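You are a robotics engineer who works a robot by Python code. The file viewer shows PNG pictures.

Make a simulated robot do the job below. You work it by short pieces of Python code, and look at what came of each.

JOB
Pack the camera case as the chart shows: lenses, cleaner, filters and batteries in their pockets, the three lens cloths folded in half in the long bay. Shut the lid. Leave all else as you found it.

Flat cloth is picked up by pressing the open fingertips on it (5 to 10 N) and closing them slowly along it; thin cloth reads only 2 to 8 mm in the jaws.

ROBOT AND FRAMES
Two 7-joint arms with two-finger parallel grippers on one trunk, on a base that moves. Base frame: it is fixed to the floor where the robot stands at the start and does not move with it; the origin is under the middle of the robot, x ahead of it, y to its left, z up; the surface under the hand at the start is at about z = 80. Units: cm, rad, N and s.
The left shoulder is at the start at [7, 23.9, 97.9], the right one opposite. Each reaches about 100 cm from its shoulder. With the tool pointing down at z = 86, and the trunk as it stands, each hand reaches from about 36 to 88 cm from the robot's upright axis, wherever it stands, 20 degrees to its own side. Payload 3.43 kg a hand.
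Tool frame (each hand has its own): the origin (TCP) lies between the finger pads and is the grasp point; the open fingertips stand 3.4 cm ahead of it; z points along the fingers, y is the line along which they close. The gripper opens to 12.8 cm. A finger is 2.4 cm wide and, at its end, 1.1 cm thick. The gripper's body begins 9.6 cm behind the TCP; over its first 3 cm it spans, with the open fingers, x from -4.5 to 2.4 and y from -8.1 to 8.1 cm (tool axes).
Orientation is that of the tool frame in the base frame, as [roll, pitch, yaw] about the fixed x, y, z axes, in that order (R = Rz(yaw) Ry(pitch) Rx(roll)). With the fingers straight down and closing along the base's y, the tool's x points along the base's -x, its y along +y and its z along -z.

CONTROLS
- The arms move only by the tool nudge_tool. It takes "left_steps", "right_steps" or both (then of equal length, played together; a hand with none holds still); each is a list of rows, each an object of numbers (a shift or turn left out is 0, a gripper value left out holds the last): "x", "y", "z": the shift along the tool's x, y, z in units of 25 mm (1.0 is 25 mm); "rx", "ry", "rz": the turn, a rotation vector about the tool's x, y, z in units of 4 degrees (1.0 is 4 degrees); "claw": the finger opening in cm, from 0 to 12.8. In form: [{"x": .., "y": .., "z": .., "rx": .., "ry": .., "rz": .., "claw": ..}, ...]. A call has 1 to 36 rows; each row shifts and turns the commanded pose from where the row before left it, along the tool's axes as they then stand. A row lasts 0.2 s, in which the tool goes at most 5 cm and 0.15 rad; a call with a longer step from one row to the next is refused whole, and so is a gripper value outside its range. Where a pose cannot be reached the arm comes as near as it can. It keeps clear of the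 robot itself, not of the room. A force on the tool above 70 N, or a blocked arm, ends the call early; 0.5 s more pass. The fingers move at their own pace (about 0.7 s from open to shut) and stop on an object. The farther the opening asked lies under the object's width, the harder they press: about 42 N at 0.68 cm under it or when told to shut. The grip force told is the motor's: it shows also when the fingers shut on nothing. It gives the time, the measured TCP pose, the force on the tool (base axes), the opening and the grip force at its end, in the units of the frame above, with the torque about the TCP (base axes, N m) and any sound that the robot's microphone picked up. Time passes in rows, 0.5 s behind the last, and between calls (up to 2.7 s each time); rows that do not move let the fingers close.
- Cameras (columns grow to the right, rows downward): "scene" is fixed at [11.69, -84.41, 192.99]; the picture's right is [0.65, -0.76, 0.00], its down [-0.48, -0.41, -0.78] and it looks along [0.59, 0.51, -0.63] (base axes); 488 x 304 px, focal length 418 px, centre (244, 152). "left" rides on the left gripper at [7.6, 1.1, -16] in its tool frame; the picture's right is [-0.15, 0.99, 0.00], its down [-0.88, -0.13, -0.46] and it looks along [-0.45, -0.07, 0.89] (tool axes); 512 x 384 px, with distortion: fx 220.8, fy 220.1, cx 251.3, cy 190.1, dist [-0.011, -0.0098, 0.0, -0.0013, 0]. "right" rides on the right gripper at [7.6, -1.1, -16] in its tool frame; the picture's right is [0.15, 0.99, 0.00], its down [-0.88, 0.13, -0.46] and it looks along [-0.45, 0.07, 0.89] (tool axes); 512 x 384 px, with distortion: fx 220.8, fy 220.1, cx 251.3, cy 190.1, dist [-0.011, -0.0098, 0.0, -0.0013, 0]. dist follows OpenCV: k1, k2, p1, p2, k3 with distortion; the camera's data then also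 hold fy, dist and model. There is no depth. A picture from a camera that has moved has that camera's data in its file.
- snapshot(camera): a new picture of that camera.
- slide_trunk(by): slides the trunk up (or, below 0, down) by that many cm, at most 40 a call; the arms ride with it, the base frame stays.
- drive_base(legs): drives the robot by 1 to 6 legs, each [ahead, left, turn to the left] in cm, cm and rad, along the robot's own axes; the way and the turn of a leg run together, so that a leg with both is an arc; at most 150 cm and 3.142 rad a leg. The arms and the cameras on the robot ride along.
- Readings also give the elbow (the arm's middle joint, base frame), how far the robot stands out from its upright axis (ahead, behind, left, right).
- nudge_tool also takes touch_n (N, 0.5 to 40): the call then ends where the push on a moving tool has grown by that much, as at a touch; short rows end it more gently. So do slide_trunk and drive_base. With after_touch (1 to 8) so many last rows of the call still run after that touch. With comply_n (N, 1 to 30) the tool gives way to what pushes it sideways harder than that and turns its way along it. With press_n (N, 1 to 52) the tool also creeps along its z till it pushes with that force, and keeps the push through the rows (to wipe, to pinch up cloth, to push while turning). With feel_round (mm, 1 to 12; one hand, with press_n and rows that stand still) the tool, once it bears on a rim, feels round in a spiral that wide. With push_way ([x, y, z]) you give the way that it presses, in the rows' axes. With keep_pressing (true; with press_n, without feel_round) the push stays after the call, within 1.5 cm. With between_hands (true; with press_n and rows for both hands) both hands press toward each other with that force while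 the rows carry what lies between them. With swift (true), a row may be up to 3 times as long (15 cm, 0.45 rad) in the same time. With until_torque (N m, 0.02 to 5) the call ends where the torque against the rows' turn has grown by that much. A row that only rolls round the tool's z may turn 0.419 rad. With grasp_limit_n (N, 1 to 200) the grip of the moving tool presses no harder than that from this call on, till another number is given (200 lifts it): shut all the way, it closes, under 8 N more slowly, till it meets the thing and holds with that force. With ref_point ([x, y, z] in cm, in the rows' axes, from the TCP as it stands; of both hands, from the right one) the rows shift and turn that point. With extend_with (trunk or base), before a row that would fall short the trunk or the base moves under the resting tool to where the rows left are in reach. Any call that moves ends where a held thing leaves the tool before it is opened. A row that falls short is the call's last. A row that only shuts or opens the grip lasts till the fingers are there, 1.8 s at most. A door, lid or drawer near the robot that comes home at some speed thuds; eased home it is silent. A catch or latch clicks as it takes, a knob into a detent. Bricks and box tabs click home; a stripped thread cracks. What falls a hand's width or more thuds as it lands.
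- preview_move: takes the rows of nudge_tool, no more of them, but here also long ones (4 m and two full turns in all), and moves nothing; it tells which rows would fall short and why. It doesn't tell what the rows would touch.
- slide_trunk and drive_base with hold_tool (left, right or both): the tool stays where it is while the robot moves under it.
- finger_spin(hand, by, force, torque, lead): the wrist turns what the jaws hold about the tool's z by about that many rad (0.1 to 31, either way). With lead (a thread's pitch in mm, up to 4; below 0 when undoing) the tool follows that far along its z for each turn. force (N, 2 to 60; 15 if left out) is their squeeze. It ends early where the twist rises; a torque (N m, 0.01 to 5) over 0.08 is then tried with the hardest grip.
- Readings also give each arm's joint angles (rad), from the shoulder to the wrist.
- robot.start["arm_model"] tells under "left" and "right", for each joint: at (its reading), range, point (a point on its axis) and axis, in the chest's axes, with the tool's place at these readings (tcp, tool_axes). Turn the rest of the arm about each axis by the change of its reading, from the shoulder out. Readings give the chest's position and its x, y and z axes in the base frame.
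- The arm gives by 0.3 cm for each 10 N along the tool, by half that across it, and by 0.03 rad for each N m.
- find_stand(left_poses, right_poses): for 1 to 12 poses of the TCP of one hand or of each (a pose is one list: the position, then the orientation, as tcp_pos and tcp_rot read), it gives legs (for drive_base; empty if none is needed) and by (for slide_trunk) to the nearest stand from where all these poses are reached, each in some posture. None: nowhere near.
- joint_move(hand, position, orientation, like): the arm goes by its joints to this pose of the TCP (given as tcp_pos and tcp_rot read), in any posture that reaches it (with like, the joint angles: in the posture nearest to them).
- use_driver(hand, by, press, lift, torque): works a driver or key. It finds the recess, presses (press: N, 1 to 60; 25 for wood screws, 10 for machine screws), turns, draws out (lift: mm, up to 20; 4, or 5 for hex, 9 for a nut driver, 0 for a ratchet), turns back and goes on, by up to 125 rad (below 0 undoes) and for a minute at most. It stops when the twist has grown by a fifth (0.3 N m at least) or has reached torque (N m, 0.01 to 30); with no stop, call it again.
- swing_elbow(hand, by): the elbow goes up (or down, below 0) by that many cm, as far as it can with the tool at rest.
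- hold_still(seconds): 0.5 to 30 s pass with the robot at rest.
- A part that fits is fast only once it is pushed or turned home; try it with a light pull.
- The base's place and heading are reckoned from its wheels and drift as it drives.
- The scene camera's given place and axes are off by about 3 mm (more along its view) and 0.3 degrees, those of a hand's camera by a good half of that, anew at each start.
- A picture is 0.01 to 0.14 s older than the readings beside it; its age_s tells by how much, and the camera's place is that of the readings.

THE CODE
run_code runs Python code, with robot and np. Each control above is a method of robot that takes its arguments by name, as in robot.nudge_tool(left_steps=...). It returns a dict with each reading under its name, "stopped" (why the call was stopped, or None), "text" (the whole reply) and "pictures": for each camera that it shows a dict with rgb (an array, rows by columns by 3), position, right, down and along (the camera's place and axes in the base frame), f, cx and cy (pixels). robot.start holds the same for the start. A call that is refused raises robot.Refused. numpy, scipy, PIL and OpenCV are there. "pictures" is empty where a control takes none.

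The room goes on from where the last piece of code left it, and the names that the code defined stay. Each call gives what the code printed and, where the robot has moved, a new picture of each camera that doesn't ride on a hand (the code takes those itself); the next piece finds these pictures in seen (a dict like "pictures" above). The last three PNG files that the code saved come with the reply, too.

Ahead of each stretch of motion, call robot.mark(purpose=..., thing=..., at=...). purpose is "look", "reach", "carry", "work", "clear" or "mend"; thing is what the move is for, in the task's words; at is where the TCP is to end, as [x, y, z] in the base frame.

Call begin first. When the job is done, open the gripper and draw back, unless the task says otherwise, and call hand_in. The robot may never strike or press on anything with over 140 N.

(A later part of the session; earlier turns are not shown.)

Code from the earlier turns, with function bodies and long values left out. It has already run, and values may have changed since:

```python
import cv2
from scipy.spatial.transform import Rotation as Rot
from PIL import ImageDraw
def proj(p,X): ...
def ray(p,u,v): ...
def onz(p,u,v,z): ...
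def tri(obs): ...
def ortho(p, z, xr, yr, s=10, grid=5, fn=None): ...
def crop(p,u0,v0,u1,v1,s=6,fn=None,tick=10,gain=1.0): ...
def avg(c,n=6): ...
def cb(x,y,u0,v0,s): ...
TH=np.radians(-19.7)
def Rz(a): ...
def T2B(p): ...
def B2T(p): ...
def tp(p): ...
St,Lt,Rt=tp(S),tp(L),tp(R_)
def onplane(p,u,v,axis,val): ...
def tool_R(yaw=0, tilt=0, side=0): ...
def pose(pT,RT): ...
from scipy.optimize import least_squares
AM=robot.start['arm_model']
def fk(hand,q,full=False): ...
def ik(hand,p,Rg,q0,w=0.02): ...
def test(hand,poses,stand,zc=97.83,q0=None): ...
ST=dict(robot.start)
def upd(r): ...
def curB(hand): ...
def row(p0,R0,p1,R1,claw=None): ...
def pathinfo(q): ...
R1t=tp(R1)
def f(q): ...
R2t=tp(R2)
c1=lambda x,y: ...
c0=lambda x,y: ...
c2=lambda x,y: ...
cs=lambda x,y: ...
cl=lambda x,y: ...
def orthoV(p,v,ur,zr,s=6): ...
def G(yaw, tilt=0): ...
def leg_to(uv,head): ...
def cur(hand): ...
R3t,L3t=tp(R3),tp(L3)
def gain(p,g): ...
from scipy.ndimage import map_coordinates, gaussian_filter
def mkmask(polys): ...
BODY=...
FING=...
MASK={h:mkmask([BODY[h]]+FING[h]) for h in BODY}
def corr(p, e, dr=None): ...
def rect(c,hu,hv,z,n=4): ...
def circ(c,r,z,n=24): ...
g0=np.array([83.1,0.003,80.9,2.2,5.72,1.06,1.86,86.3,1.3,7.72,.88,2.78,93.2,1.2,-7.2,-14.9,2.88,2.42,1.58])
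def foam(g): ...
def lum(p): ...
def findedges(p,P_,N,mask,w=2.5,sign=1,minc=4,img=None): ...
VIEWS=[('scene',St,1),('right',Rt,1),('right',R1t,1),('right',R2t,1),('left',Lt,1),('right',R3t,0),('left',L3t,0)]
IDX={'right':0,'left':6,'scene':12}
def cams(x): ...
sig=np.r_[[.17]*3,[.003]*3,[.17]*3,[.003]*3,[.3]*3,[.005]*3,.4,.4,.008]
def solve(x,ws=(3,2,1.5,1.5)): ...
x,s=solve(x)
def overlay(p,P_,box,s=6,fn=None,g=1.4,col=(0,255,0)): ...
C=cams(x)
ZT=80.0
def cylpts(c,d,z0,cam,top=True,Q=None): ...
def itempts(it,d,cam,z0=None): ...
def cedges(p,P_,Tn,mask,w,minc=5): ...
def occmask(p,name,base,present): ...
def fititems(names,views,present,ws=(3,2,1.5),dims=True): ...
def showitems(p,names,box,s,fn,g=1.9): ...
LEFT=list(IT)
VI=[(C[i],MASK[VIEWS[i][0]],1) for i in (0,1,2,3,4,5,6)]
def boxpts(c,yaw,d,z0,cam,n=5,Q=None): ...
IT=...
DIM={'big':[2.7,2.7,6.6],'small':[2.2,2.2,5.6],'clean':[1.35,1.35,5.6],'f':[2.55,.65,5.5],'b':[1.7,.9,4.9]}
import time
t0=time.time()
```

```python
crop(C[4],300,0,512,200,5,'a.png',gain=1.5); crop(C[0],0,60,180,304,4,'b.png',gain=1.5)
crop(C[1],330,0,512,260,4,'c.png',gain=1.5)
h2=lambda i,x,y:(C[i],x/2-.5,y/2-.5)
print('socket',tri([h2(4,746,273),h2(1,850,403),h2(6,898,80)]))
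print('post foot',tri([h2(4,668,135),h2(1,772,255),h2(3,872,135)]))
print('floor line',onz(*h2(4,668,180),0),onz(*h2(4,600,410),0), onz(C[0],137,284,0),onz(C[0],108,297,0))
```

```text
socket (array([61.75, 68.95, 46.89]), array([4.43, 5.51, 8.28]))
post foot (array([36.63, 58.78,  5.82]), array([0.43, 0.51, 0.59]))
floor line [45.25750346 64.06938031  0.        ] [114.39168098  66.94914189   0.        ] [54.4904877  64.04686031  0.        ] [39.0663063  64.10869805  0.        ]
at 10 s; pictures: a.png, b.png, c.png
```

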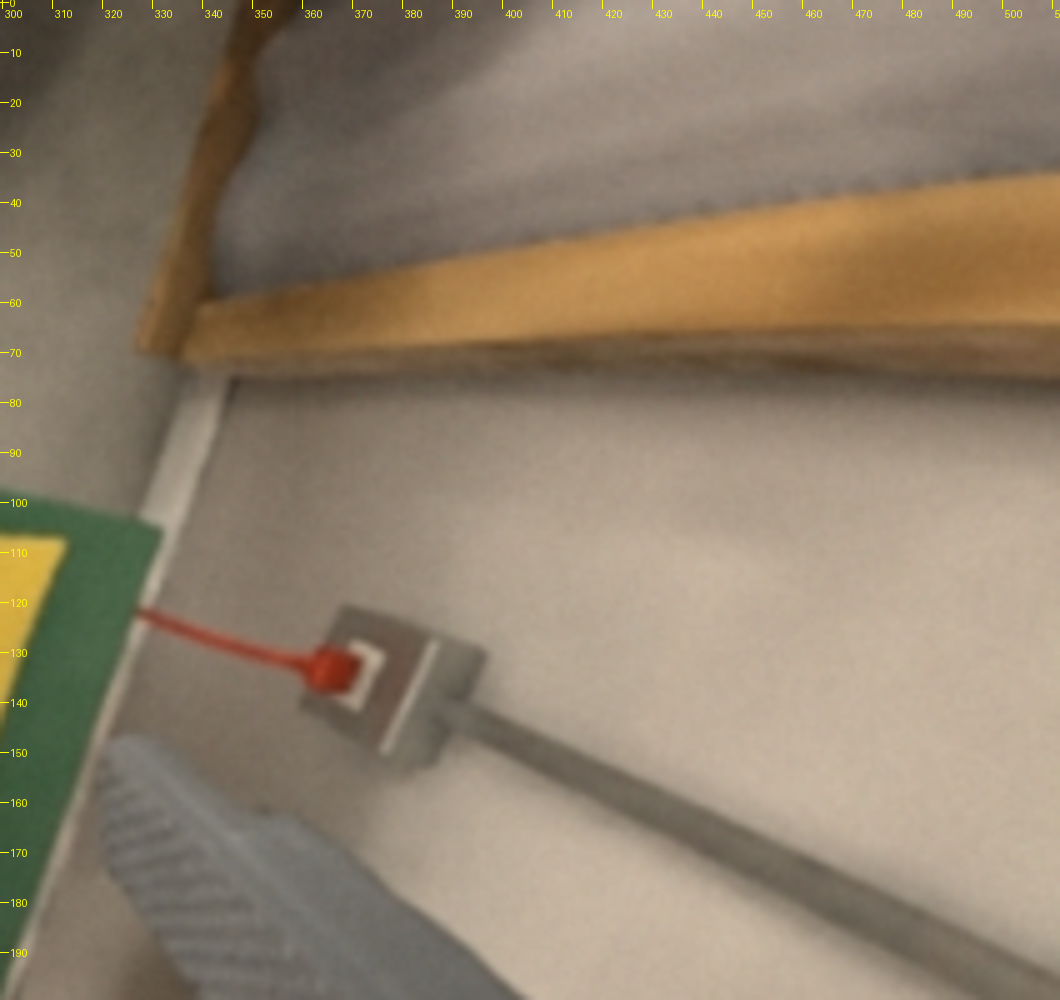

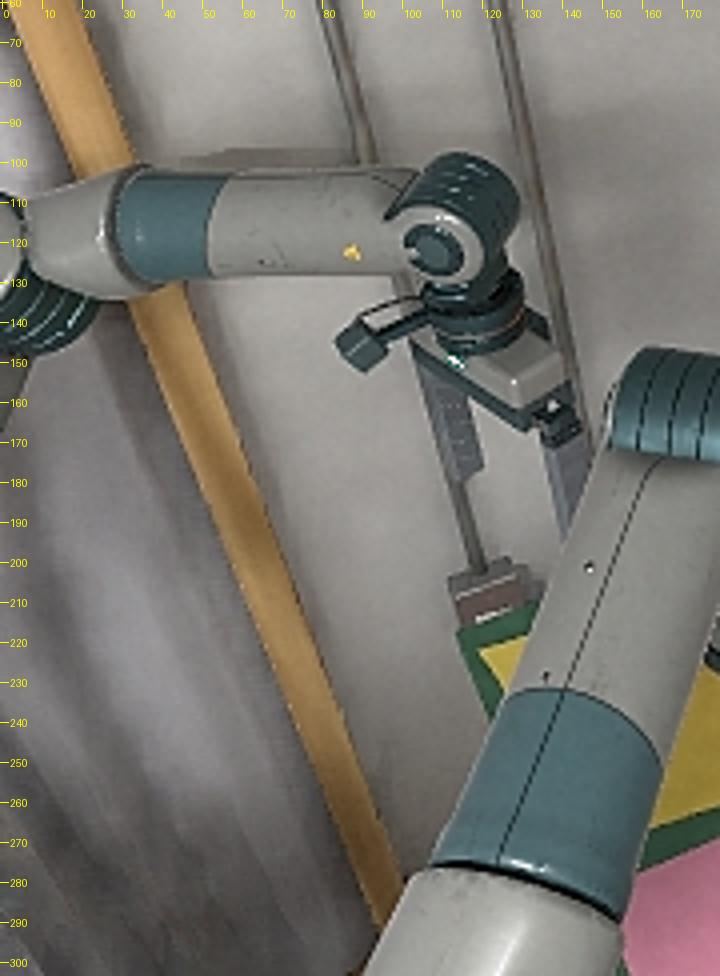

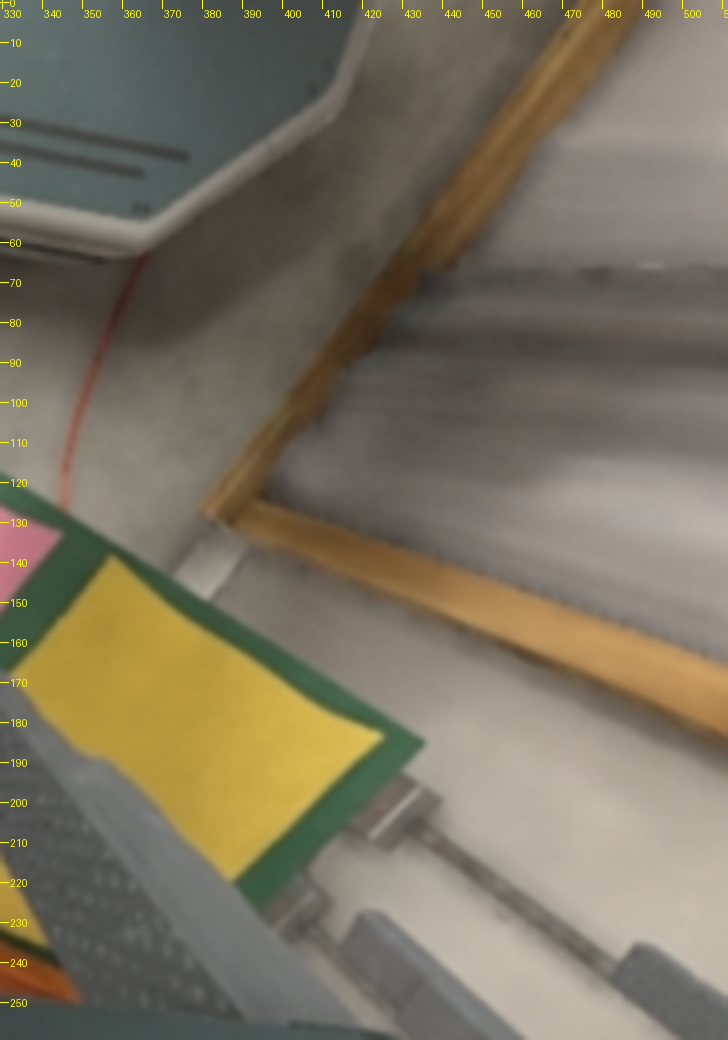

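```python
from scipy.spatial.transform import Slerp
def samples(hand,wps,vmax=4.0,wmax=.135,sm=2.0):
    # wps: (pos,R,claw[,speed cm/row]) in the table frame; returns function of row time
    p,Rm=cur(hand); ps=[p];Rs=[Rm];ts=[0.];cl_=[None]
    for w in wps:
        q=np.array(w[0],float); Q=Rs[-1] if w[1] is None else w[1]; v=w[3] if len(w)>3 else vmax
        n=max(np.linalg.norm(q-ps[-1])/v,Rot.from_matrix(Rs[-1].T@Q).magnitude()/wmax,1e-3)
        ps.append(q);Rs.append(Q);ts.append(ts[-1]+n);cl_.append(w[2] if len(w)>2 else None)
    ps=np.array(ps); ts=np.array(ts); sl=Slerp(ts,Rot.from_matrix(Rs))
    def at(t):
        tt=np.clip(t-np.linspace(0,sm,11),0,ts[-1])
        pos=np.array([np.interp(tt,ts,ps[:,i]).mean() for i in range(3)])
        k=int(np.clip(np.searchsorted(ts,t-sm/2),1,len(ts)-1))
        return pos,sl(tt).mean().as_matrix(),cl_[k]
    return at,ts[-1]+sm,(p,Rm)
def mkrows(plans,**kw):
    Sx={h:samples(h,w,**kw) for h,w in plans.items() if w}
    n=int(np.ceil(max(s[1] for s in Sx.values())-1e-6)); out={}
    for h,(at,T_,(p,Rm)) in Sx.items():
        rows=[];last=None
        for i in range(1,n+1):
            q,Q,c=at(T_*i/n); rows.append(row(p,Rm,q,Q,c if (c is not None and c!=last) else None)); p,Rm=q,Q
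            if c is not None:last=c
        out[h+'_steps']=rows
    return out
def rep(r,hands=('right',)):
    print('t',ST['clock'],'stopped:',r['stopped'],[l for l in r['text'].split('\n') if any(k in l.lower() for k in('sound','short','heard','click','thud'))])
    for h in hands:
        p,Rm=cur(h); print(' ',h,p.round(2),'w',ST[h+'_width'],'g',ST[h+'_gripper_force'],'F',B2T(ST[h+'_wrist_force']).round(1),'elbow',B2T(ST[h+'_elbow']).round(0),'q',np.round(ST[h+'_joint angles'],2))
def go(right=None,left=None,tail=None,vmax=4.0,wmax=.135,sm=2.0,check=True,dry=False,**kw):
    rows=mkrows({'right':right,'left':left},vmax=vmax,wmax=wmax,sm=sm)
    if tail:
        for k in rows: rows[k]+=[dict(t) for t in tail]
    if check or dry:
        t=robot.preview_move(**rows)['text']
        if dry: print(len(list(rows.values())[0]),'rows:',t); return rows
        if 'short' in t and 'would fall short' in t: print('NOT MOVED:',t); raise RuntimeError('short')
    r=upd(robot.nudge_tool(**rows,**kw)); rep(r,[k[:-6] for k in rows]); return r
def mark(purpose,thing,pT): robot.mark(purpose=purpose,thing=thing,at=[round(float(a),1) for a in T2B(pT)])
def look(h='right',n=3): return corr(tp(avg(h,n)),x[IDX[h]:IDX[h]+6])
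def tcp_for(pt,Rm,pad=2.0): return np.array(pt,float)-pad*Rm[:,2]
Rg=G(0,16); gp=tcp_for([*IT['big'][1:3],85.2],Rg)
mark('reach','big lens',gp)
r=go(right=[(gp-7*Rg[:,2],Rg,8.2),(gp,Rg,8.2,1.8)],left=[([82,32,104],G(0,0),None)])
print(gp); print(r['text'])
raw=tp(avg('right',3)); p=corr(raw,x[:6]); showitems(p,LEFT,(100,90,400,260),4,'a.png',1.6)
L4=tp(avg('left',3)); crop(L4,0,0,512,384,2,'b.png',tick=50,gain=1.3)
```

```text
t 13.2 stopped: None []
  right [ 83.57 -34.9   87.17] w 8.23 g 0.1 F [-1.   0.2  0.8] elbow [ 51. -55. 101.] q [ 1.69  1.03 -1.4   1.79 -1.65  1.62 -2.4 ]
  left [ 81.9   32.05 104.12] w 12.81 g 0.1 F [ 0.7 -0.1  0. ] elbow [ 55.  51. 120.] q [ 2.27  0.65 -1.92  1.42 -1.05  1.76 -2.43]
[ 83.5720805  -34.85267989  87.12252339]
clock: 13.2
left_tcp_pos: [87.91, 2.57, 104.12]
left_tcp_rot: [3.14, -0.002, 2.8]
left_wrist_force: [0.6, -0.3, 0.0]
left_wrist_torque: [0.05, 0.12, 0.01]
left_width: 12.81
left_gripper_force: 0.1
left_joint angles: [2.271, 0.654, -1.918, 1.417, -1.052, 1.756, -2.426]
left_elbow: [68.9, 29.9, 120.2]
right_tcp_pos: [66.91, -61.03, 87.17]
right_tcp_rot: [-3.138, 0.278, 2.801]
right_wrist_force: [-0.9, 0.5, 0.8]
right_wrist_torque: [-0.05, -0.09, 0.02]
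right_width: 8.23
right_gripper_force: 0.1
right_joint angles: [1.693, 1.033, -1.405, 1.789, -1.648, 1.618, -2.398]
right_elbow: [29.6, -69.3, 101.4]
left joints allow a turn about the tool's z of: [0.524, -5.585]
right joints allow a turn about the tool's z of: [5.411, -0.524]
trunk travel left (down, up): [-45.9, 48.1]
robot x, y, heading: [20.04, -3.16, -0.341]
stands out: [68.0, 30.0, 56.0, 67.0]
chest position: [20.2, -3.22, 97.85]
chest axes: [[0.9418, -0.3362, -0.004], [0.3362, 0.9418, 0.0005], [0.0036, -0.0018, 1.0]]
at 13 s; pictures: scene, a.png, b.png
```

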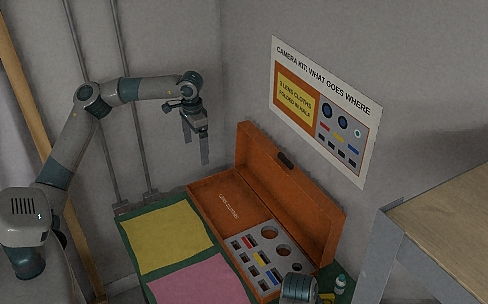

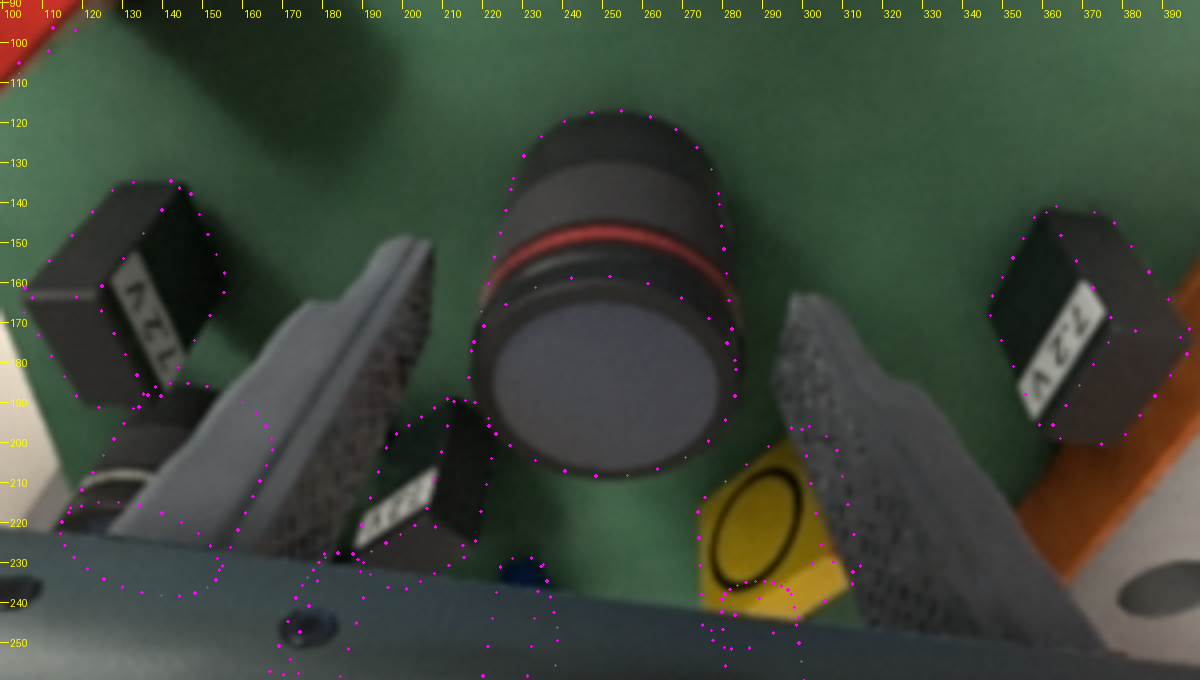

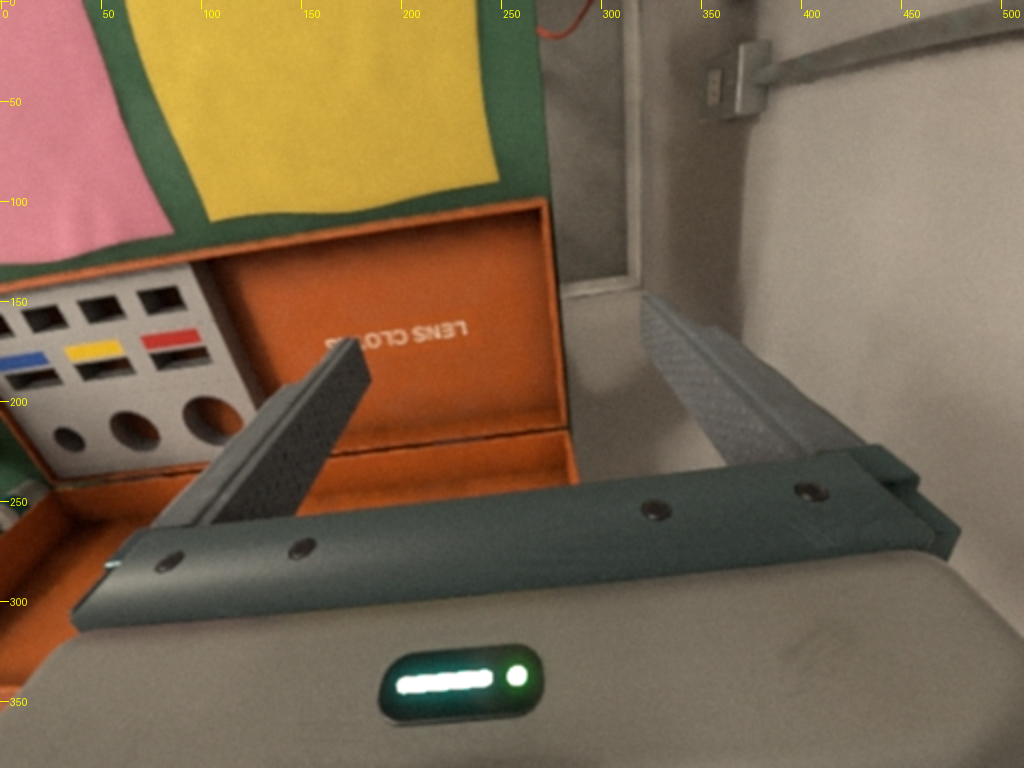

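```python
def handmask(p,h='right',w=None,extra=None):
    w=ST[h+'_width'] if w is None else w; pt,Rm=cur(h)
    m=np.zeros((384,512),np.uint8); cv2.fillPoly(m,[(np.array(BODY[h])/2).astype(np.int32)],1)
    for s in(1,-1):
        for (t,z0,z1) in((1.15,-1,3.45),(2.3,-9.6,1.4)):
            q=np.array([[a,s*b,c] for a in(-1.25,1.25) for b in(w/2,w/2+t) for c in(z0,z1)])
            cv2.fillConvexPoly(m,cv2.convexHull(proj(p,pt+q@Rm.T)[0].round().astype(np.int32)),1)
    if extra is not None: cv2.fillConvexPoly(m,cv2.convexHull(proj(p,extra)[0].round().astype(np.int32)),1)
    return cv2.dilate(m,np.ones((7,7),np.uint8))
def pocket(k):
    g=x[21:]; c={'big':(g[12],g[13]),'small':(g[12],g[14]),'clean':(g[12],g[15]),'red':(g[7],g[8]),'yellow':(g[7],g[8]-g[9]),'blue':(g[7],g[8]-2*g[9])}
    for i in range(4): c['p%d'%(i+1)]=(g[2],g[3]-i*g[4])
    o=np.array([86,-7,0.]); return (Rz(g[1])@(np.array([*c[k],g[0]])-o)+o)
HELD={}
def grip(name,force=15):
    r=upd(robot.nudge_tool(right_steps=[{'claw':0}],grasp_limit_n=force)); rep(r)
    pt,Rm=cur('right'); it=IT[name]
    c=np.array([it[1],it[2],ZT]); Q=Rz(it[3]); cT=Rm.T@(c-pt); print('  item in tool before centring',cT.round(2)); cT[1]=0
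    HELD.update(name=name,c=cT,Q=Rm.T@Q); LEFT.remove(name); return r
def heldpts(cam,c=None,Q=None):
    pt,Rm=cur('right'); c=HELD['c'] if c is None else c; Q=HELD['Q'] if Q is None else Q
    it=IT[HELD['name']]; d=DIM[it[4]]; o=pt+Rm@c
    return boxpts(o[:2],0,d,o[2],cam,7,Rm@Q) if it[0]=='b' else cylpts(o[:2],d,o[2],cam,it[4]!='clean',Rm@Q)
FLOOR=80.4
def place_pose(k,Rm,zb,off=(0,0)):
    o=pocket(k); o[2]=zb; o[:2]+=off; return o-Rm@HELD['c']
def hovercheck(k,fn='a.png',box=(130,60,390,260),s=4):
    raw=tp(avg('right',4)); p=corr(raw,x[:6]); pt,Rm=cur('right')
    hp=heldpts(p['position'])[0]; m=handmask(p,extra=hp)
    for kk,pk in DONE.items():
        it=list(IT[kk]); it[1:3]=pocket(pk)[:2]; it[3]=np.pi/2; d=list(DIM[it[4]])
        if kk=='clean': d[2]=7.8
        t=np.zeros_like(m); cv2.fillConvexPoly(t,cv2.convexHull(proj(p,itempts(it,d,p['position'],FLOOR)[0])[0].round().astype(np.int32)),1); m|=cv2.dilate(t,np.ones((7,7),np.uint8))
    P0,N=foam(x[21:]); o=pocket(k); y=np.zeros(4)
    mv=lambda y:(P0-o)@Rz(y[3]).T+o+y[:3]
    for w in(3,2,1.5):
        e,n,ok=findedges(p,mv(y),N,m,w)
        y=least_squares(lambda y:np.r_[((proj(p,mv(y)[ok])[0]-e[ok])*n[ok]).sum(1)/.5,y/[.5,.5,.1,.01]],y,loss='soft_l1').x
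    print('  pockets: n',ok.sum(),'shift',y.round(3))
    m2=handmask(p); z=np.zeros(3)
    def hq(z): return heldpts(p['position'],HELD['c']+Rm.T@[z[0],z[1],0],Rm.T@Rz(z[2])@Rm@HELD['Q'])
    for w in(3,2,1.5):
        a,b,c=hq(z); e,n,ok=cedges(p,a,b,m2,w); ok&=c==1
        z=least_squares(lambda z:np.r_[((proj(p,hq(z)[0][ok])[0]-e[ok])*n[ok]).sum(1)/.5,z/[.3,.3,.05]],z,loss='cauchy').x
    print('  held: n',ok.sum(),'shift',z.round(3))
    a,b,c=hq(z); overlay(p,np.vstack([mv(y),a[c>0]]),box,s,fn,1.6)
    bot=pt+Rm@HELD['c']+[z[0],z[1],0]; err=(o+y[:3]-bot); print('  to go',err.round(2),'yaw of held %.1f'%np.degrees(np.arctan2(*(Rz(z[2])@Rm@HELD['Q'])[[1,0],0])))
    return raw,m,err,y,z
DONE={}
grip('big',18)
pt,Rm=cur('right'); hv=place_pose('big',Rg,84.3); mark('carry','big lens',place_pose('big',Rg,FLOOR))
r=go(right=[(pt+[0,0,8],Rg,None,2.5),(hv+[-1,-2,3.5],Rg),(hv,Rg,None,1.8)])
raw,m,err,y,z=hovercheck('big')
L5=look('left'); overlay(L5,np.vstack([foam(x[21:])[0],heldpts(L5['position'])[0]]),(0,120,160,290),6,'b.png',1.6)
```

```text
t 15.3 stopped: None []
  right [ 83.53 -34.91  87.19] w 5.62 g 17.3 F [-0.8 -1.   0.9] elbow [ 51. -55. 101.] q [ 1.69  1.04 -1.4   1.79 -1.65  1.62 -2.4 ]
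  item in tool before centring [1.41 0.06 7.08]
t 19.9 stopped: None []
  right [93.    1.51 91.53] w 5.62 g 16.6 F [-0.6  0.1 -2.2] elbow [ 68. -26. 107.] q [ 1.78  0.22 -1.45  1.3  -1.67  1.65 -2.08]
  pockets: n 130 shift [ 0.012  0.106  0.007 -0.002]
  held: n 24 shift [-0.063  0.169  0.   ]
  to go [ 0.04 -0.11 -1.5 ] yaw of held 0.0
at 20 s; pictures: scene, a.png, b.png
```

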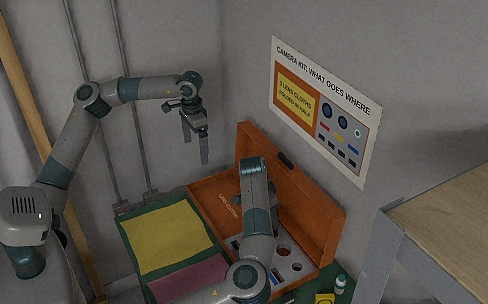

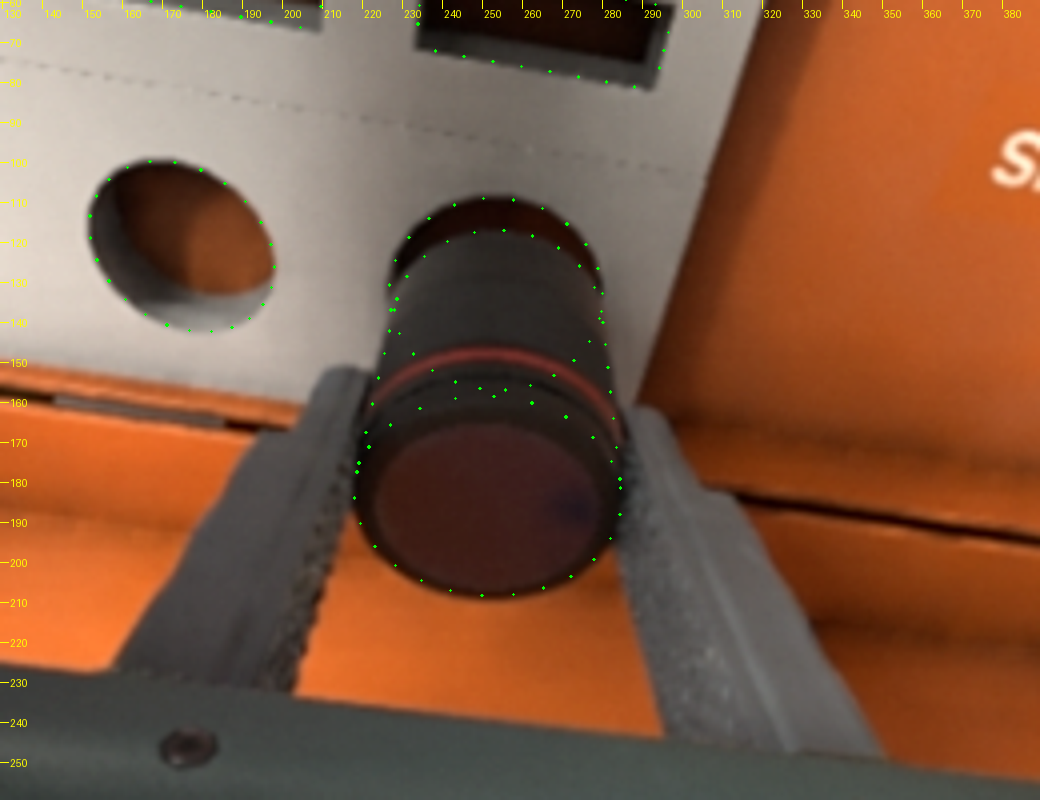

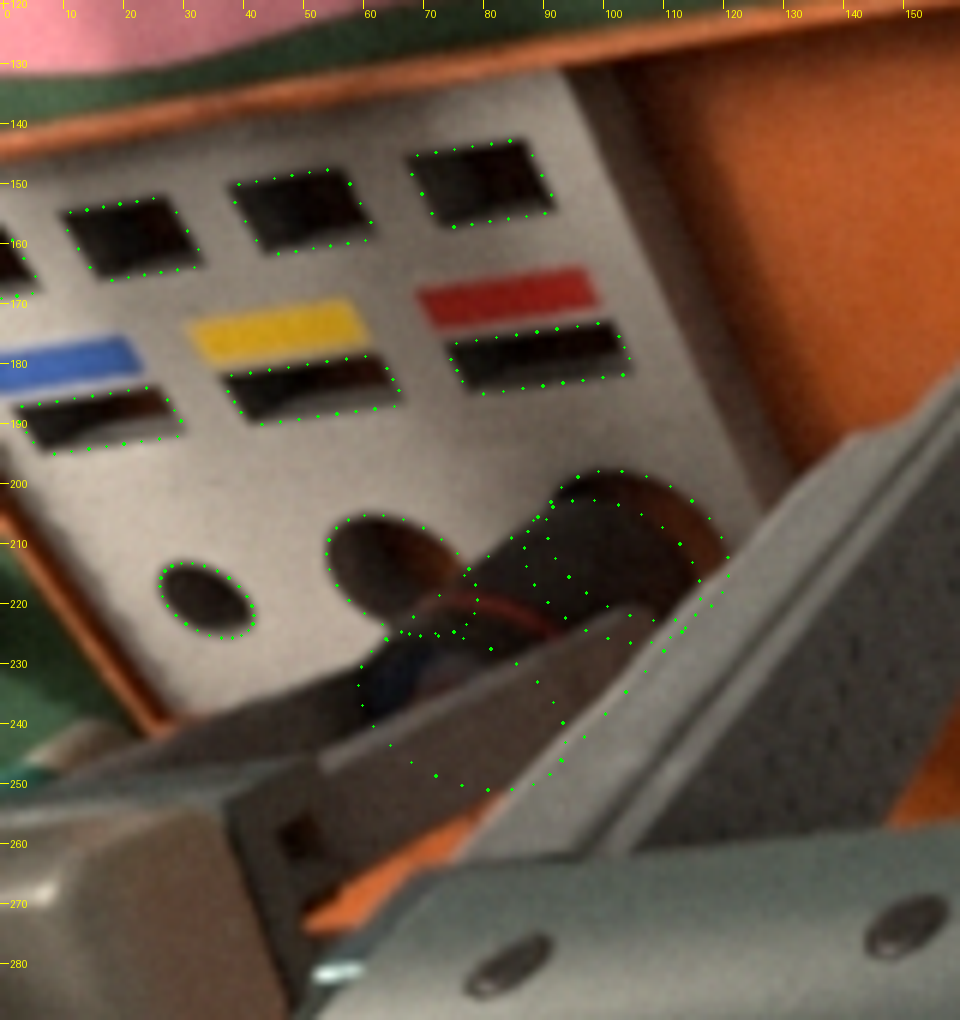

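```python
def lower(err,zb=80.1,touch=5,v=.9):
    pt,Rm=cur('right'); b=(pt+Rm@HELD['c'])[2]; d=np.array([err[0],err[1],0])
    r=go(right=[(pt+d+[0,0,-.6],Rm,None,.7),(pt+d+[0,0,zb-b],Rm,None,v)],sm=1.0,touch_n=touch)
    pt,Rm=cur('right'); print('  bottom at',(pt+Rm@HELD['c']).round(2)); return r
r=lower([.04,-.07])
p=look(); overlay(p,foam(x[21:])[0],(130,60,390,260),4,'a.png',1.6)
```

```text
t 22.5 stopped: stopped in row 6 (right hand): the force on the tool changed by as much as was asked; the commanded pose now lies on the row's line, as far along as the tool got []
  right [93.11  1.43 87.8 ] w 5.62 g 16.8 F [-1.4 -0.1  0. ] elbow [ 69. -27. 105.] q [ 1.73  0.24 -1.47  1.33 -1.7   1.61 -2.06]
  bottom at [93.7   1.42 80.61]
at 23 s; pictures: scene, a.png
```

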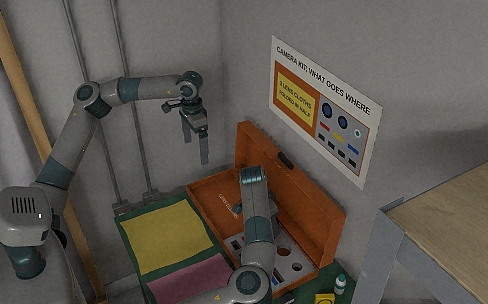

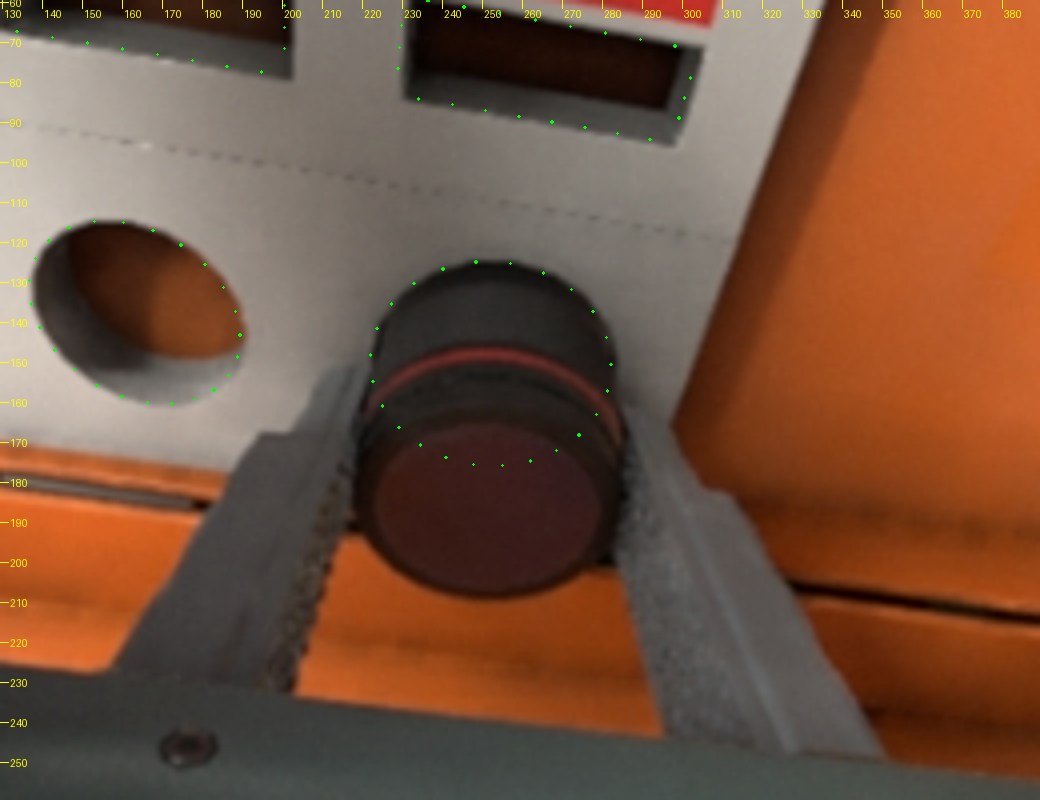

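```python
FLOOR=80.55
def hline(obs):
    A=[];b=[]
    for p,u,v in obs:
        d=ray(p,u,v)[:2]; n=np.array([-d[1],d[0]])/np.linalg.norm(d); A.append(n); b.append(n@p['position'][:2])
    s=np.linalg.lstsq(np.array(A),np.array(b),rcond=None); return s[0].round(1),(np.array(A)@s[0]-b).round(2)
print('front-left corner',hline([h2(1,4,143),h2(5,4,87),(C[0],380.5,210)]))
print('rear edge of that face',hline([h2(1,4,186),h2(5,4,174)]))
print('back upright',hline([h2(6,20,552),h2(2,20,290),h2(1,10,455)]),hline([h2(6,20,585),h2(2,40,352),h2(1,10,487)]))
def chest():
    return B2T(ST['chest position']),Rz(-TH)@np.array(ST['chest axes']).T
def ikT(hand,p,Rm,q0=None):
    c,Q=chest(); q,e=ik(hand,Q.T@(np.array(p)-c),Q.T@Rm,np.array(ST[hand+'_joint angles']) if q0 is None else q0)
    return q,e,fk(hand,q,True)[2]@Q.T+c
def outelbow(hand,p,Rm,sw=0):
    c,Q=chest(); s=Q@np.array(AM[hand]['point'][1])+c; w=np.array(p)-23.6*Rm[:,2]; d=np.linalg.norm(w-s); ax=(w-s)/d
    a=(d*d+42.96**2-33.81**2)/(2*d); hh=np.sqrt(max(42.96**2-a*a,0)); o=np.cross(ax,[0,0,1.]); o/=np.linalg.norm(o); up=np.cross(o,ax)
    if hand=='left': o=-o
    return s+a*ax+hh*(o*np.cos(sw)+up*np.sin(sw)),w,d
def clear(p,Rm,sw=0):
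    e,w,d=outelbow('right',p,Rm,sw); t=np.linspace(0,1,30)[:,None]; pts=e+(w-e)*t; rad=np.interp(t[:,0],[0,.15,.3,.5,1],[7.8,7,5.5,4.8,5])
    du=np.maximum(67.5-pts[:,0],0); dv=np.maximum(pts[:,1]+54.5,0); arm=(np.hypot(du,dv)-rad).min()
    B=np.array([[a,b,c] for a in(-4.5,2.4) for b in(-8.1,8.1) for c in(-9.6,-13)]+[[a,b,c] for a in(-5,5) for b in(-5,5) for c in(-17,-28)]+[[10.5,b,c] for b in(-3.5,1.5) for c in(-15,-19)])@Rm.T+p
    return 'arm %.1f shelf %.1f wall %.1f reach %.1f'%(arm,B[:,1].min()+54.5,107.3-B[:,0].max(),d)
for k,yaw,tilt in [('small',-45,22),('small',-30,25),('small',-60,18),('clean',0,20),('clean',-15,20),('red',-47,15),('red',-47,0),('yellow',-27,15),('blue',13,22),('blue',5,25),('A',0,15),('B',11.6,15),('B',11.6,0),('B',-78.4,15),('C',-40,15),('D',-25,25)]:
    Rm=G(yaw,tilt); g_=tcp_for([*IT[k][1:3],84],Rm); q,e,_=ikT('right',g_,Rm)
    print(k,yaw,tilt,clear(g_,Rm),'| 30deg up:',clear(g_,Rm,.52)[:9],'err %.2f q7 %.2f'%(e,q[6]))
```

```text
front-left corner (array([ 67.9, -55.5]), array([ 0.02, -0.02, -0.  ]))
rear edge of that face (array([ 71.4, -55.4]), array([0., 0.]))
back upright (array([107. , -58.8]), array([ 0.13,  0.32, -0.42])) (array([108.2, -55.4]), array([-0.04, -0.1 ,  0.13]))
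small -45 22 arm 1.1 shelf 1.6 wall 6.7 reach 65.5 | 30deg up: arm 3.3 s err 0.00 q7 -1.98
small -30 25 arm 0.7 shelf 0.6 wall 9.0 reach 63.4 | 30deg up: arm 2.7 s err 0.00 q7 -2.20
small -60 18 arm 1.5 shelf 2.5 wall 4.9 reach 68.2 | 30deg up: arm 3.6 s err 0.00 q7 -1.80
clean 0 20 arm 4.9 shelf 19.9 wall 6.2 reach 66.4 | 30deg up: arm 7.8 s err 0.00 q7 -2.54
clean -15 20 arm 5.9 shelf 20.1 wall 4.1 reach 66.5 | 30deg up: arm 8.7 s err 0.00 q7 -2.25
red -47 15 arm 3.5 shelf 2.1 wall 22.0 reach 52.7 | 30deg up: arm 5.0 s err 0.00 q7 -1.72
red -47 0 arm -0.4 shelf -0.2 wall 19.9 reach 58.9 | 30deg up: arm 1.1 s err 0.00 q7 -1.87
yellow -27 15 arm 3.5 shelf 18.4 wall 9.0 reach 61.8 | 30deg up: arm 7.0 s err 0.00 q7 -1.95
blue 13 22 arm 2.8 shelf 9.4 wall 3.3 reach 69.2 | 30deg up: arm 5.0 s err 0.53 q7 -2.98
blue 5 25 arm 2.4 shelf 10.2 wall 5.0 reach 67.5 | 30deg up: arm 4.8 s err 0.00 q7 -2.80
A 0 15 arm 3.8 shelf 23.4 wall 22.2 reach 51.5 | 30deg up: arm 8.0 s err 0.00 q7 -2.13
B 11.6 15 arm -2.0 shelf -1.5 wall 17.4 reach 61.6 | 30deg up: arm -0.5  err 0.02 q7 -2.98
B 11.6 0 arm -0.9 shelf -0.7 wall 14.3 reach 66.9 | 30deg up: arm 0.9 s err 1.69 q7 -2.98
B -78.4 15 arm 1.4 shelf 4.8 wall 12.1 reach 63.2 | 30deg up: arm 3.6 s err 0.00 q7 -1.36
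C -40 15 arm 2.2 shelf 8.2 wall 7.6 reach 64.3 | 30deg up: arm 4.9 s err 0.00 q7 -1.95
D -25 25 arm 2.4 shelf 4.1 wall 1.9 reach 69.3 | 30deg up: arm 4.5 s err 0.00 q7 -2.37
at 23 s; pictures: none, as the robot has not moved
```

```python
def release(thing,pk,w):
    mark('clear',thing,cur('right')[0])
    r=upd(robot.nudge_tool(right_steps=[{'claw':w}])); DONE[HELD['name']]=pk; rep(r)
def refit(names,p=None,fn='a.png',box=(100,70,400,260),s=4,dims=False,wold=.35):
    p=look() if p is None else p; m=handmask(p); VI.append((p,m,1))
    fititems(names,[(a,b,wold) for a,b,c in VI[:-1]]+[(p,m,1)],LEFT,dims=dims)
    showitems(p,LEFT,box,s,fn,1.7); return p
release('big lens','big',6.6)
Rg=G(-60,20); gp=tcp_for([*IT['small'][1:3],84.4],Rg); pt,Rm=cur('right')
mark('reach','small lens',gp)
r=go(right=[(pt+[-1,0,6.5],Rm,None,2.5),([89.5,-22,95.5],G(-30,20),6.4),(gp-7*Rg[:,2],Rg),(gp,Rg,None,1.8)])
print(gp); p=refit(['small'])
crop(p,0,0,512,384,2,'b.png',tick=50,gain=1.3)
```

```text
t 23.1 stopped: None []
  right [93.09  1.48 87.83] w 6.61 g 0.2 F [-0.3 -0.7  0.6] elbow [ 69. -27. 105.] q [ 1.73  0.24 -1.48  1.33 -1.7   1.61 -2.06]
t 28.5 stopped: None []
  right [ 94.43 -46.8   86.16] w 6.33 g 0.0 F [-1.1 -0.2  0.6] elbow [ 58. -49. 103.] q [ 1.72  0.82 -1.54  1.2  -1.87  1.68 -1.75]
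[ 94.66281221 -46.71087006  86.27938524]
small [ 94.96 -47.21] yaw -0.0 111
at 29 s; pictures: scene, a.png, b.png
```

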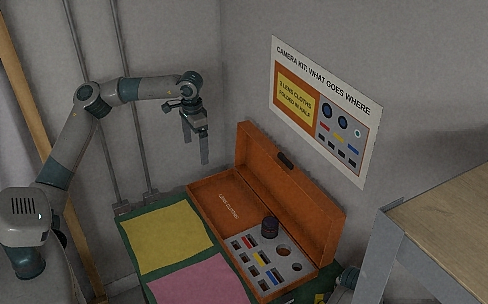

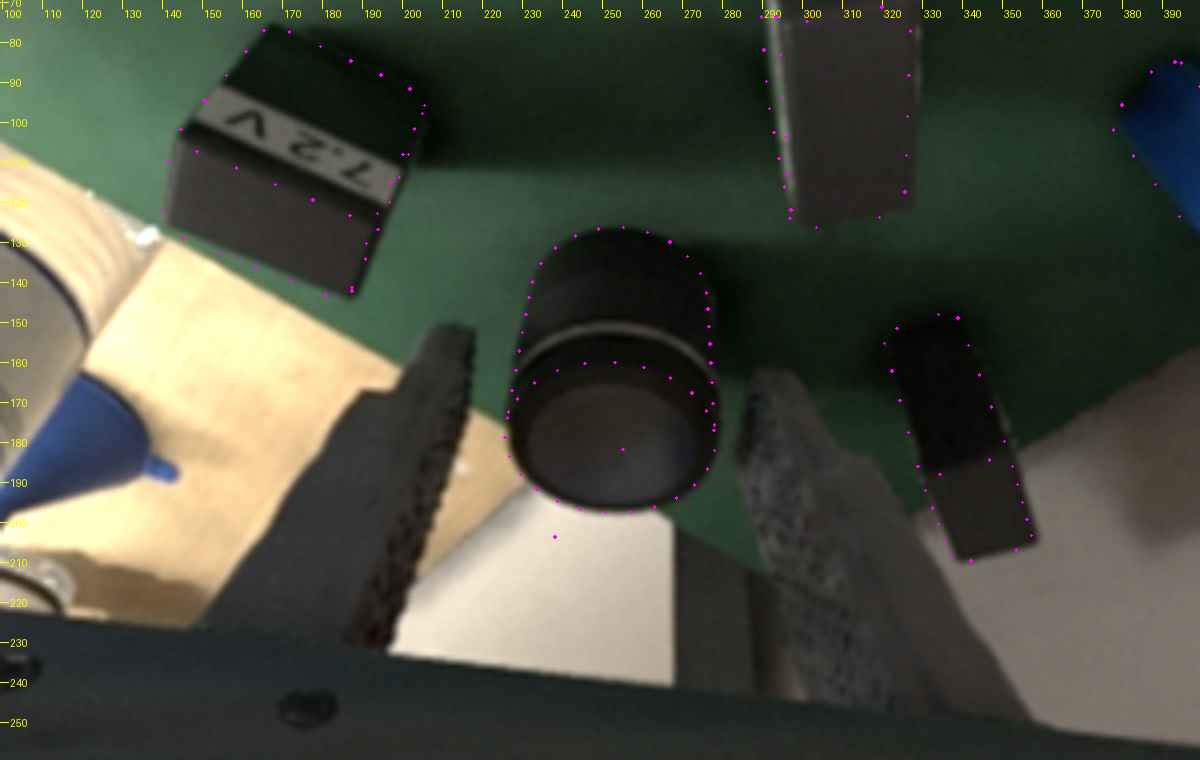

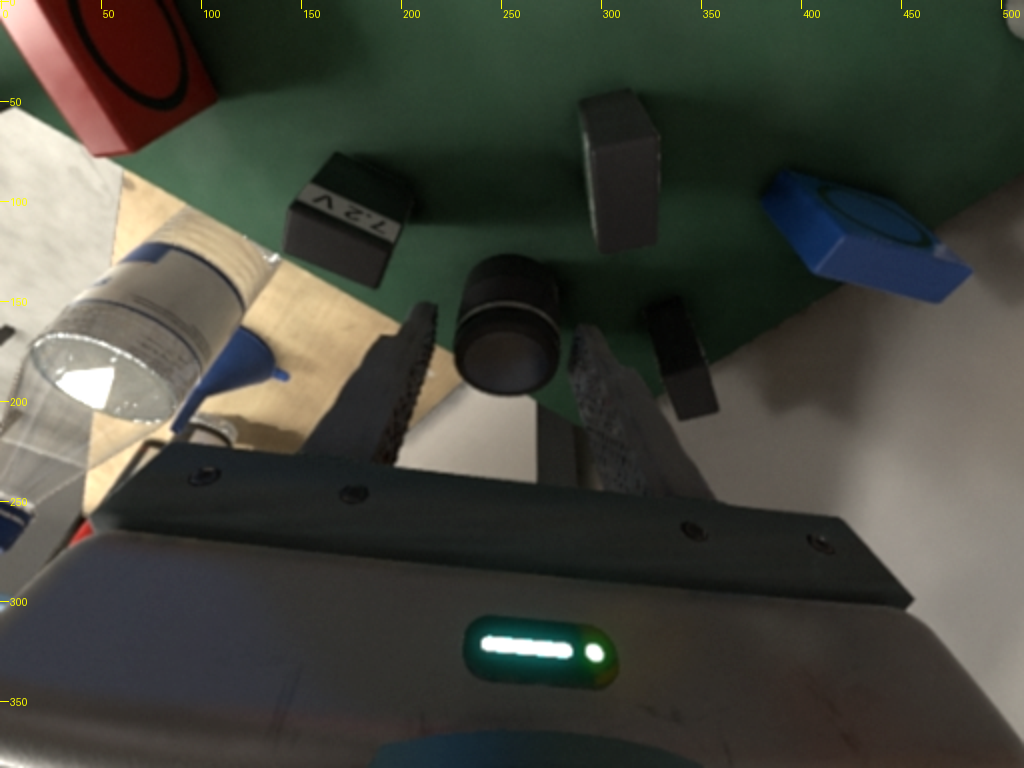

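```python
fititems(['B','C','D','blue'],[(a,b,.35) for a,b,c in VI[:-1]]+[VI[-1]],LEFT,dims=False)
def grip(name,force=15,yawfix=True):
    pt,Rm=cur('right'); it=IT[name]; c=np.array([it[1],it[2],ZT]); dy=(Rm.T@(c-pt))[1]
    rows=[{'claw':0}]
    if abs(dy)>.12: rows=[{'y':float(dy/2.5),'claw':0},{'claw':0}]
    r=upd(robot.nudge_tool(right_steps=rows,grasp_limit_n=force)); rep(r)
    pt,Rm=cur('right'); Q=Rz(it[3]); cT=Rm.T@(c-pt); print('  item in tool',cT.round(2),'dy was %.2f'%dy); cT[1]=0
    Qt=Rm.T@Q
    if it[0]=='b':   # the pads square the box to the closing line
        j=int(np.argmax(abs(Qt[1]))); tgt=np.array([0,np.sign(Qt[1,j]),0]); ax=np.cross(Qt[:,j],tgt); print('  squared by %.1f deg'%np.degrees(np.linalg.norm(ax))); Qt=Rot.from_rotvec(ax).as_matrix()@Qt
    HELD.update(name=name,c=cT,Q=Qt); LEFT.remove(name); return r
grip('small',15)
Rp=G(-30,20); pt,Rm=cur('right'); hv=place_pose('small',Rp,84.3); mark('carry','small lens',place_pose('small',Rp,FLOOR))
r=go(right=[(pt+[-1,1,8.5],Rg,None,2.5),([90.5,-24,95.3],G(-42,20)),(hv+[-1,-1,4],Rp),(hv,Rp,None,1.8)])
raw,m,err,y,z=hovercheck('small'); VIEWS.append(('right',raw,0)); XM={len(VIEWS)-1:m}
```

```text
B [ 87.02 -46.7 ] yaw 13.7 78
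C [ 93.48 -39.1 ] yaw -40.9 75
D [102.73 -43.29] yaw -23.6 56
blue [102.42 -35.46] yaw 12.1 37
t 29.6 stopped: None []
  right [ 94.67 -46.63  86.11] w 4.83 g 0.1 F [-1.  -1.6  0.2] elbow [ 58. -49. 103.] q [ 1.72  0.81 -1.54  1.18 -1.87  1.68 -1.76]
  item in tool [ 1.46 -0.04  5.97] dy was 0.25
t 34.5 stopped: None []
  right [92.91 -6.76 90.38] w 4.58 g 12.6 F [-1.3 -0.7 -0.5] elbow [ 67. -31. 108.] q [ 1.81  0.33 -1.55  1.4  -1.72  1.71 -1.58]
  pockets: n 116 shift [ 0.027  0.129  0.005 -0.   ]
  held: n 22 shift [ 0.166  0.111 -0.001]
  to go [-0.11 -0.   -1.43] yaw of held 30.1
at 34 s; pictures: scene, a.png
```

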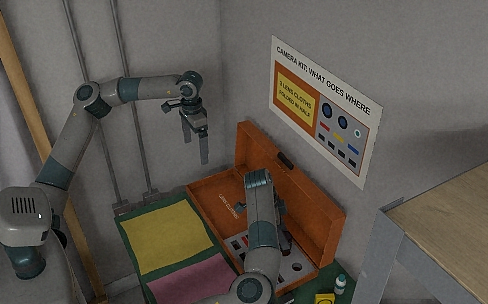

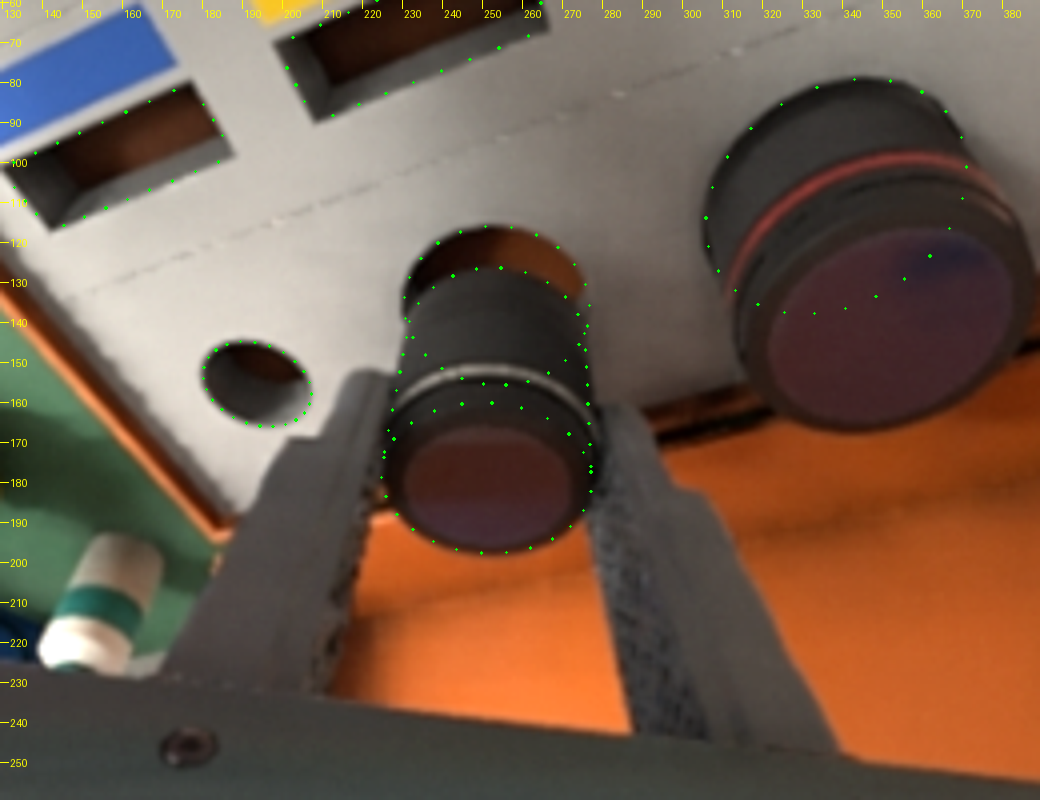

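```python
r=lower([-.1,0])
raw2=tp(avg('right',3)); p=corr(raw2,x[:6]); overlay(p,foam(x[21:])[0],(130,60,390,260),4,'a.png',1.6)
# recalibrate: held parts must be centred on the closing line
def solve(x,ws=(2,1.5),x0c=None):
    for w in ws:
        P_,N=foam(x[21:]); E=[findedges(p,P_,N,XM.get(i,MASK[v[0]]),w) for i,(p,v) in enumerate(zip(cams(x),VIEWS))]
        def f(x):
            P_,N=foam(x[21:]); out=[x[:21]/sig]
            if x0c is not None: out.append(np.full(4,(x[0]+21*x[4]-x0c)/.05))
            for p,(e,n,ok) in zip(cams(x),E): out.append(((proj(p,P_[ok])[0]-e[ok])*n[ok]).sum(1)/.8)
            return np.concatenate(out)
        s=least_squares(f,x,loss='soft_l1',x_scale=np.r_[sig,np.ones(len(x)-21)*.1]); x=s.x
    for p,(e,n,ok) in zip(cams(x),E):
        rr=((proj(p,foam(x[21:])[0][ok])[0]-e[ok])*n[ok]).sum(1); print(ok.sum(),np.median(abs(rr)).round(2),end=' | ')
    print(); return x,s
print('old',x[:6].round(4),x[0]+21*x[4])
xa,_=solve(x.copy()); print(xa[:6].round(4),xa[0]+21*xa[4],xa[18:].round(3))
xb,_=solve(x.copy(),x0c=x[0]+21*x[4]-.16); print(xb[:6].round(4),xb[0]+21*xb[4],xb[18:].round(3))
```

```text
t 37.0 stopped: stopped in row 6 (right hand): the force on the tool changed by as much as was asked; the commanded pose now lies on the row's line, as far along as the tool got []
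  right [92.83 -6.78 86.71] w 4.58 g 12.8 F [-1.  -1.2 -1.4] elbow [ 67. -31. 106.] q [ 1.76  0.34 -1.57  1.44 -1.76  1.67 -1.54]
  bottom at [93.41 -7.15 80.6 ]
old [-0.0904 -0.0183 -0.1595 -0.0016  0.0023 -0.0006] -0.04238694196475252
210 0.1 | 112 0.11 | 206 0.1 | 103 0.1 | 99 0.11 | 124 0.1 | 163 0.11 | 116 0.12 | 
[-0.1124  0.0492 -0.1919 -0.0021  0.0033 -0.0013] -0.04308416808109959 [  0.032   0.286   0.     82.859  -0.006  81.071   2.47    5.795   1.111   1.913  86.583   1.589   7.806   0.917   2.823  93.582   1.611  -6.995 -14.518
   2.961   2.476   1.577]
210 0.1 | 112 0.14 | 206 0.1 | 103 0.09 | 99 0.11 | 124 0.1 | 163 0.11 | 116 0.12 | 
[-0.2885  0.0841 -0.147  -0.0015  0.0045 -0.0021] -0.19325878353375747 [ -0.008   0.236   0.001  82.891  -0.005  81.058   2.301   5.787   1.109   1.91   86.559   1.418   7.793   0.915   2.818  93.549   1.438  -7.154 -14.665
   2.953   2.474   1.575]
at 37 s; pictures: scene, a.png
```

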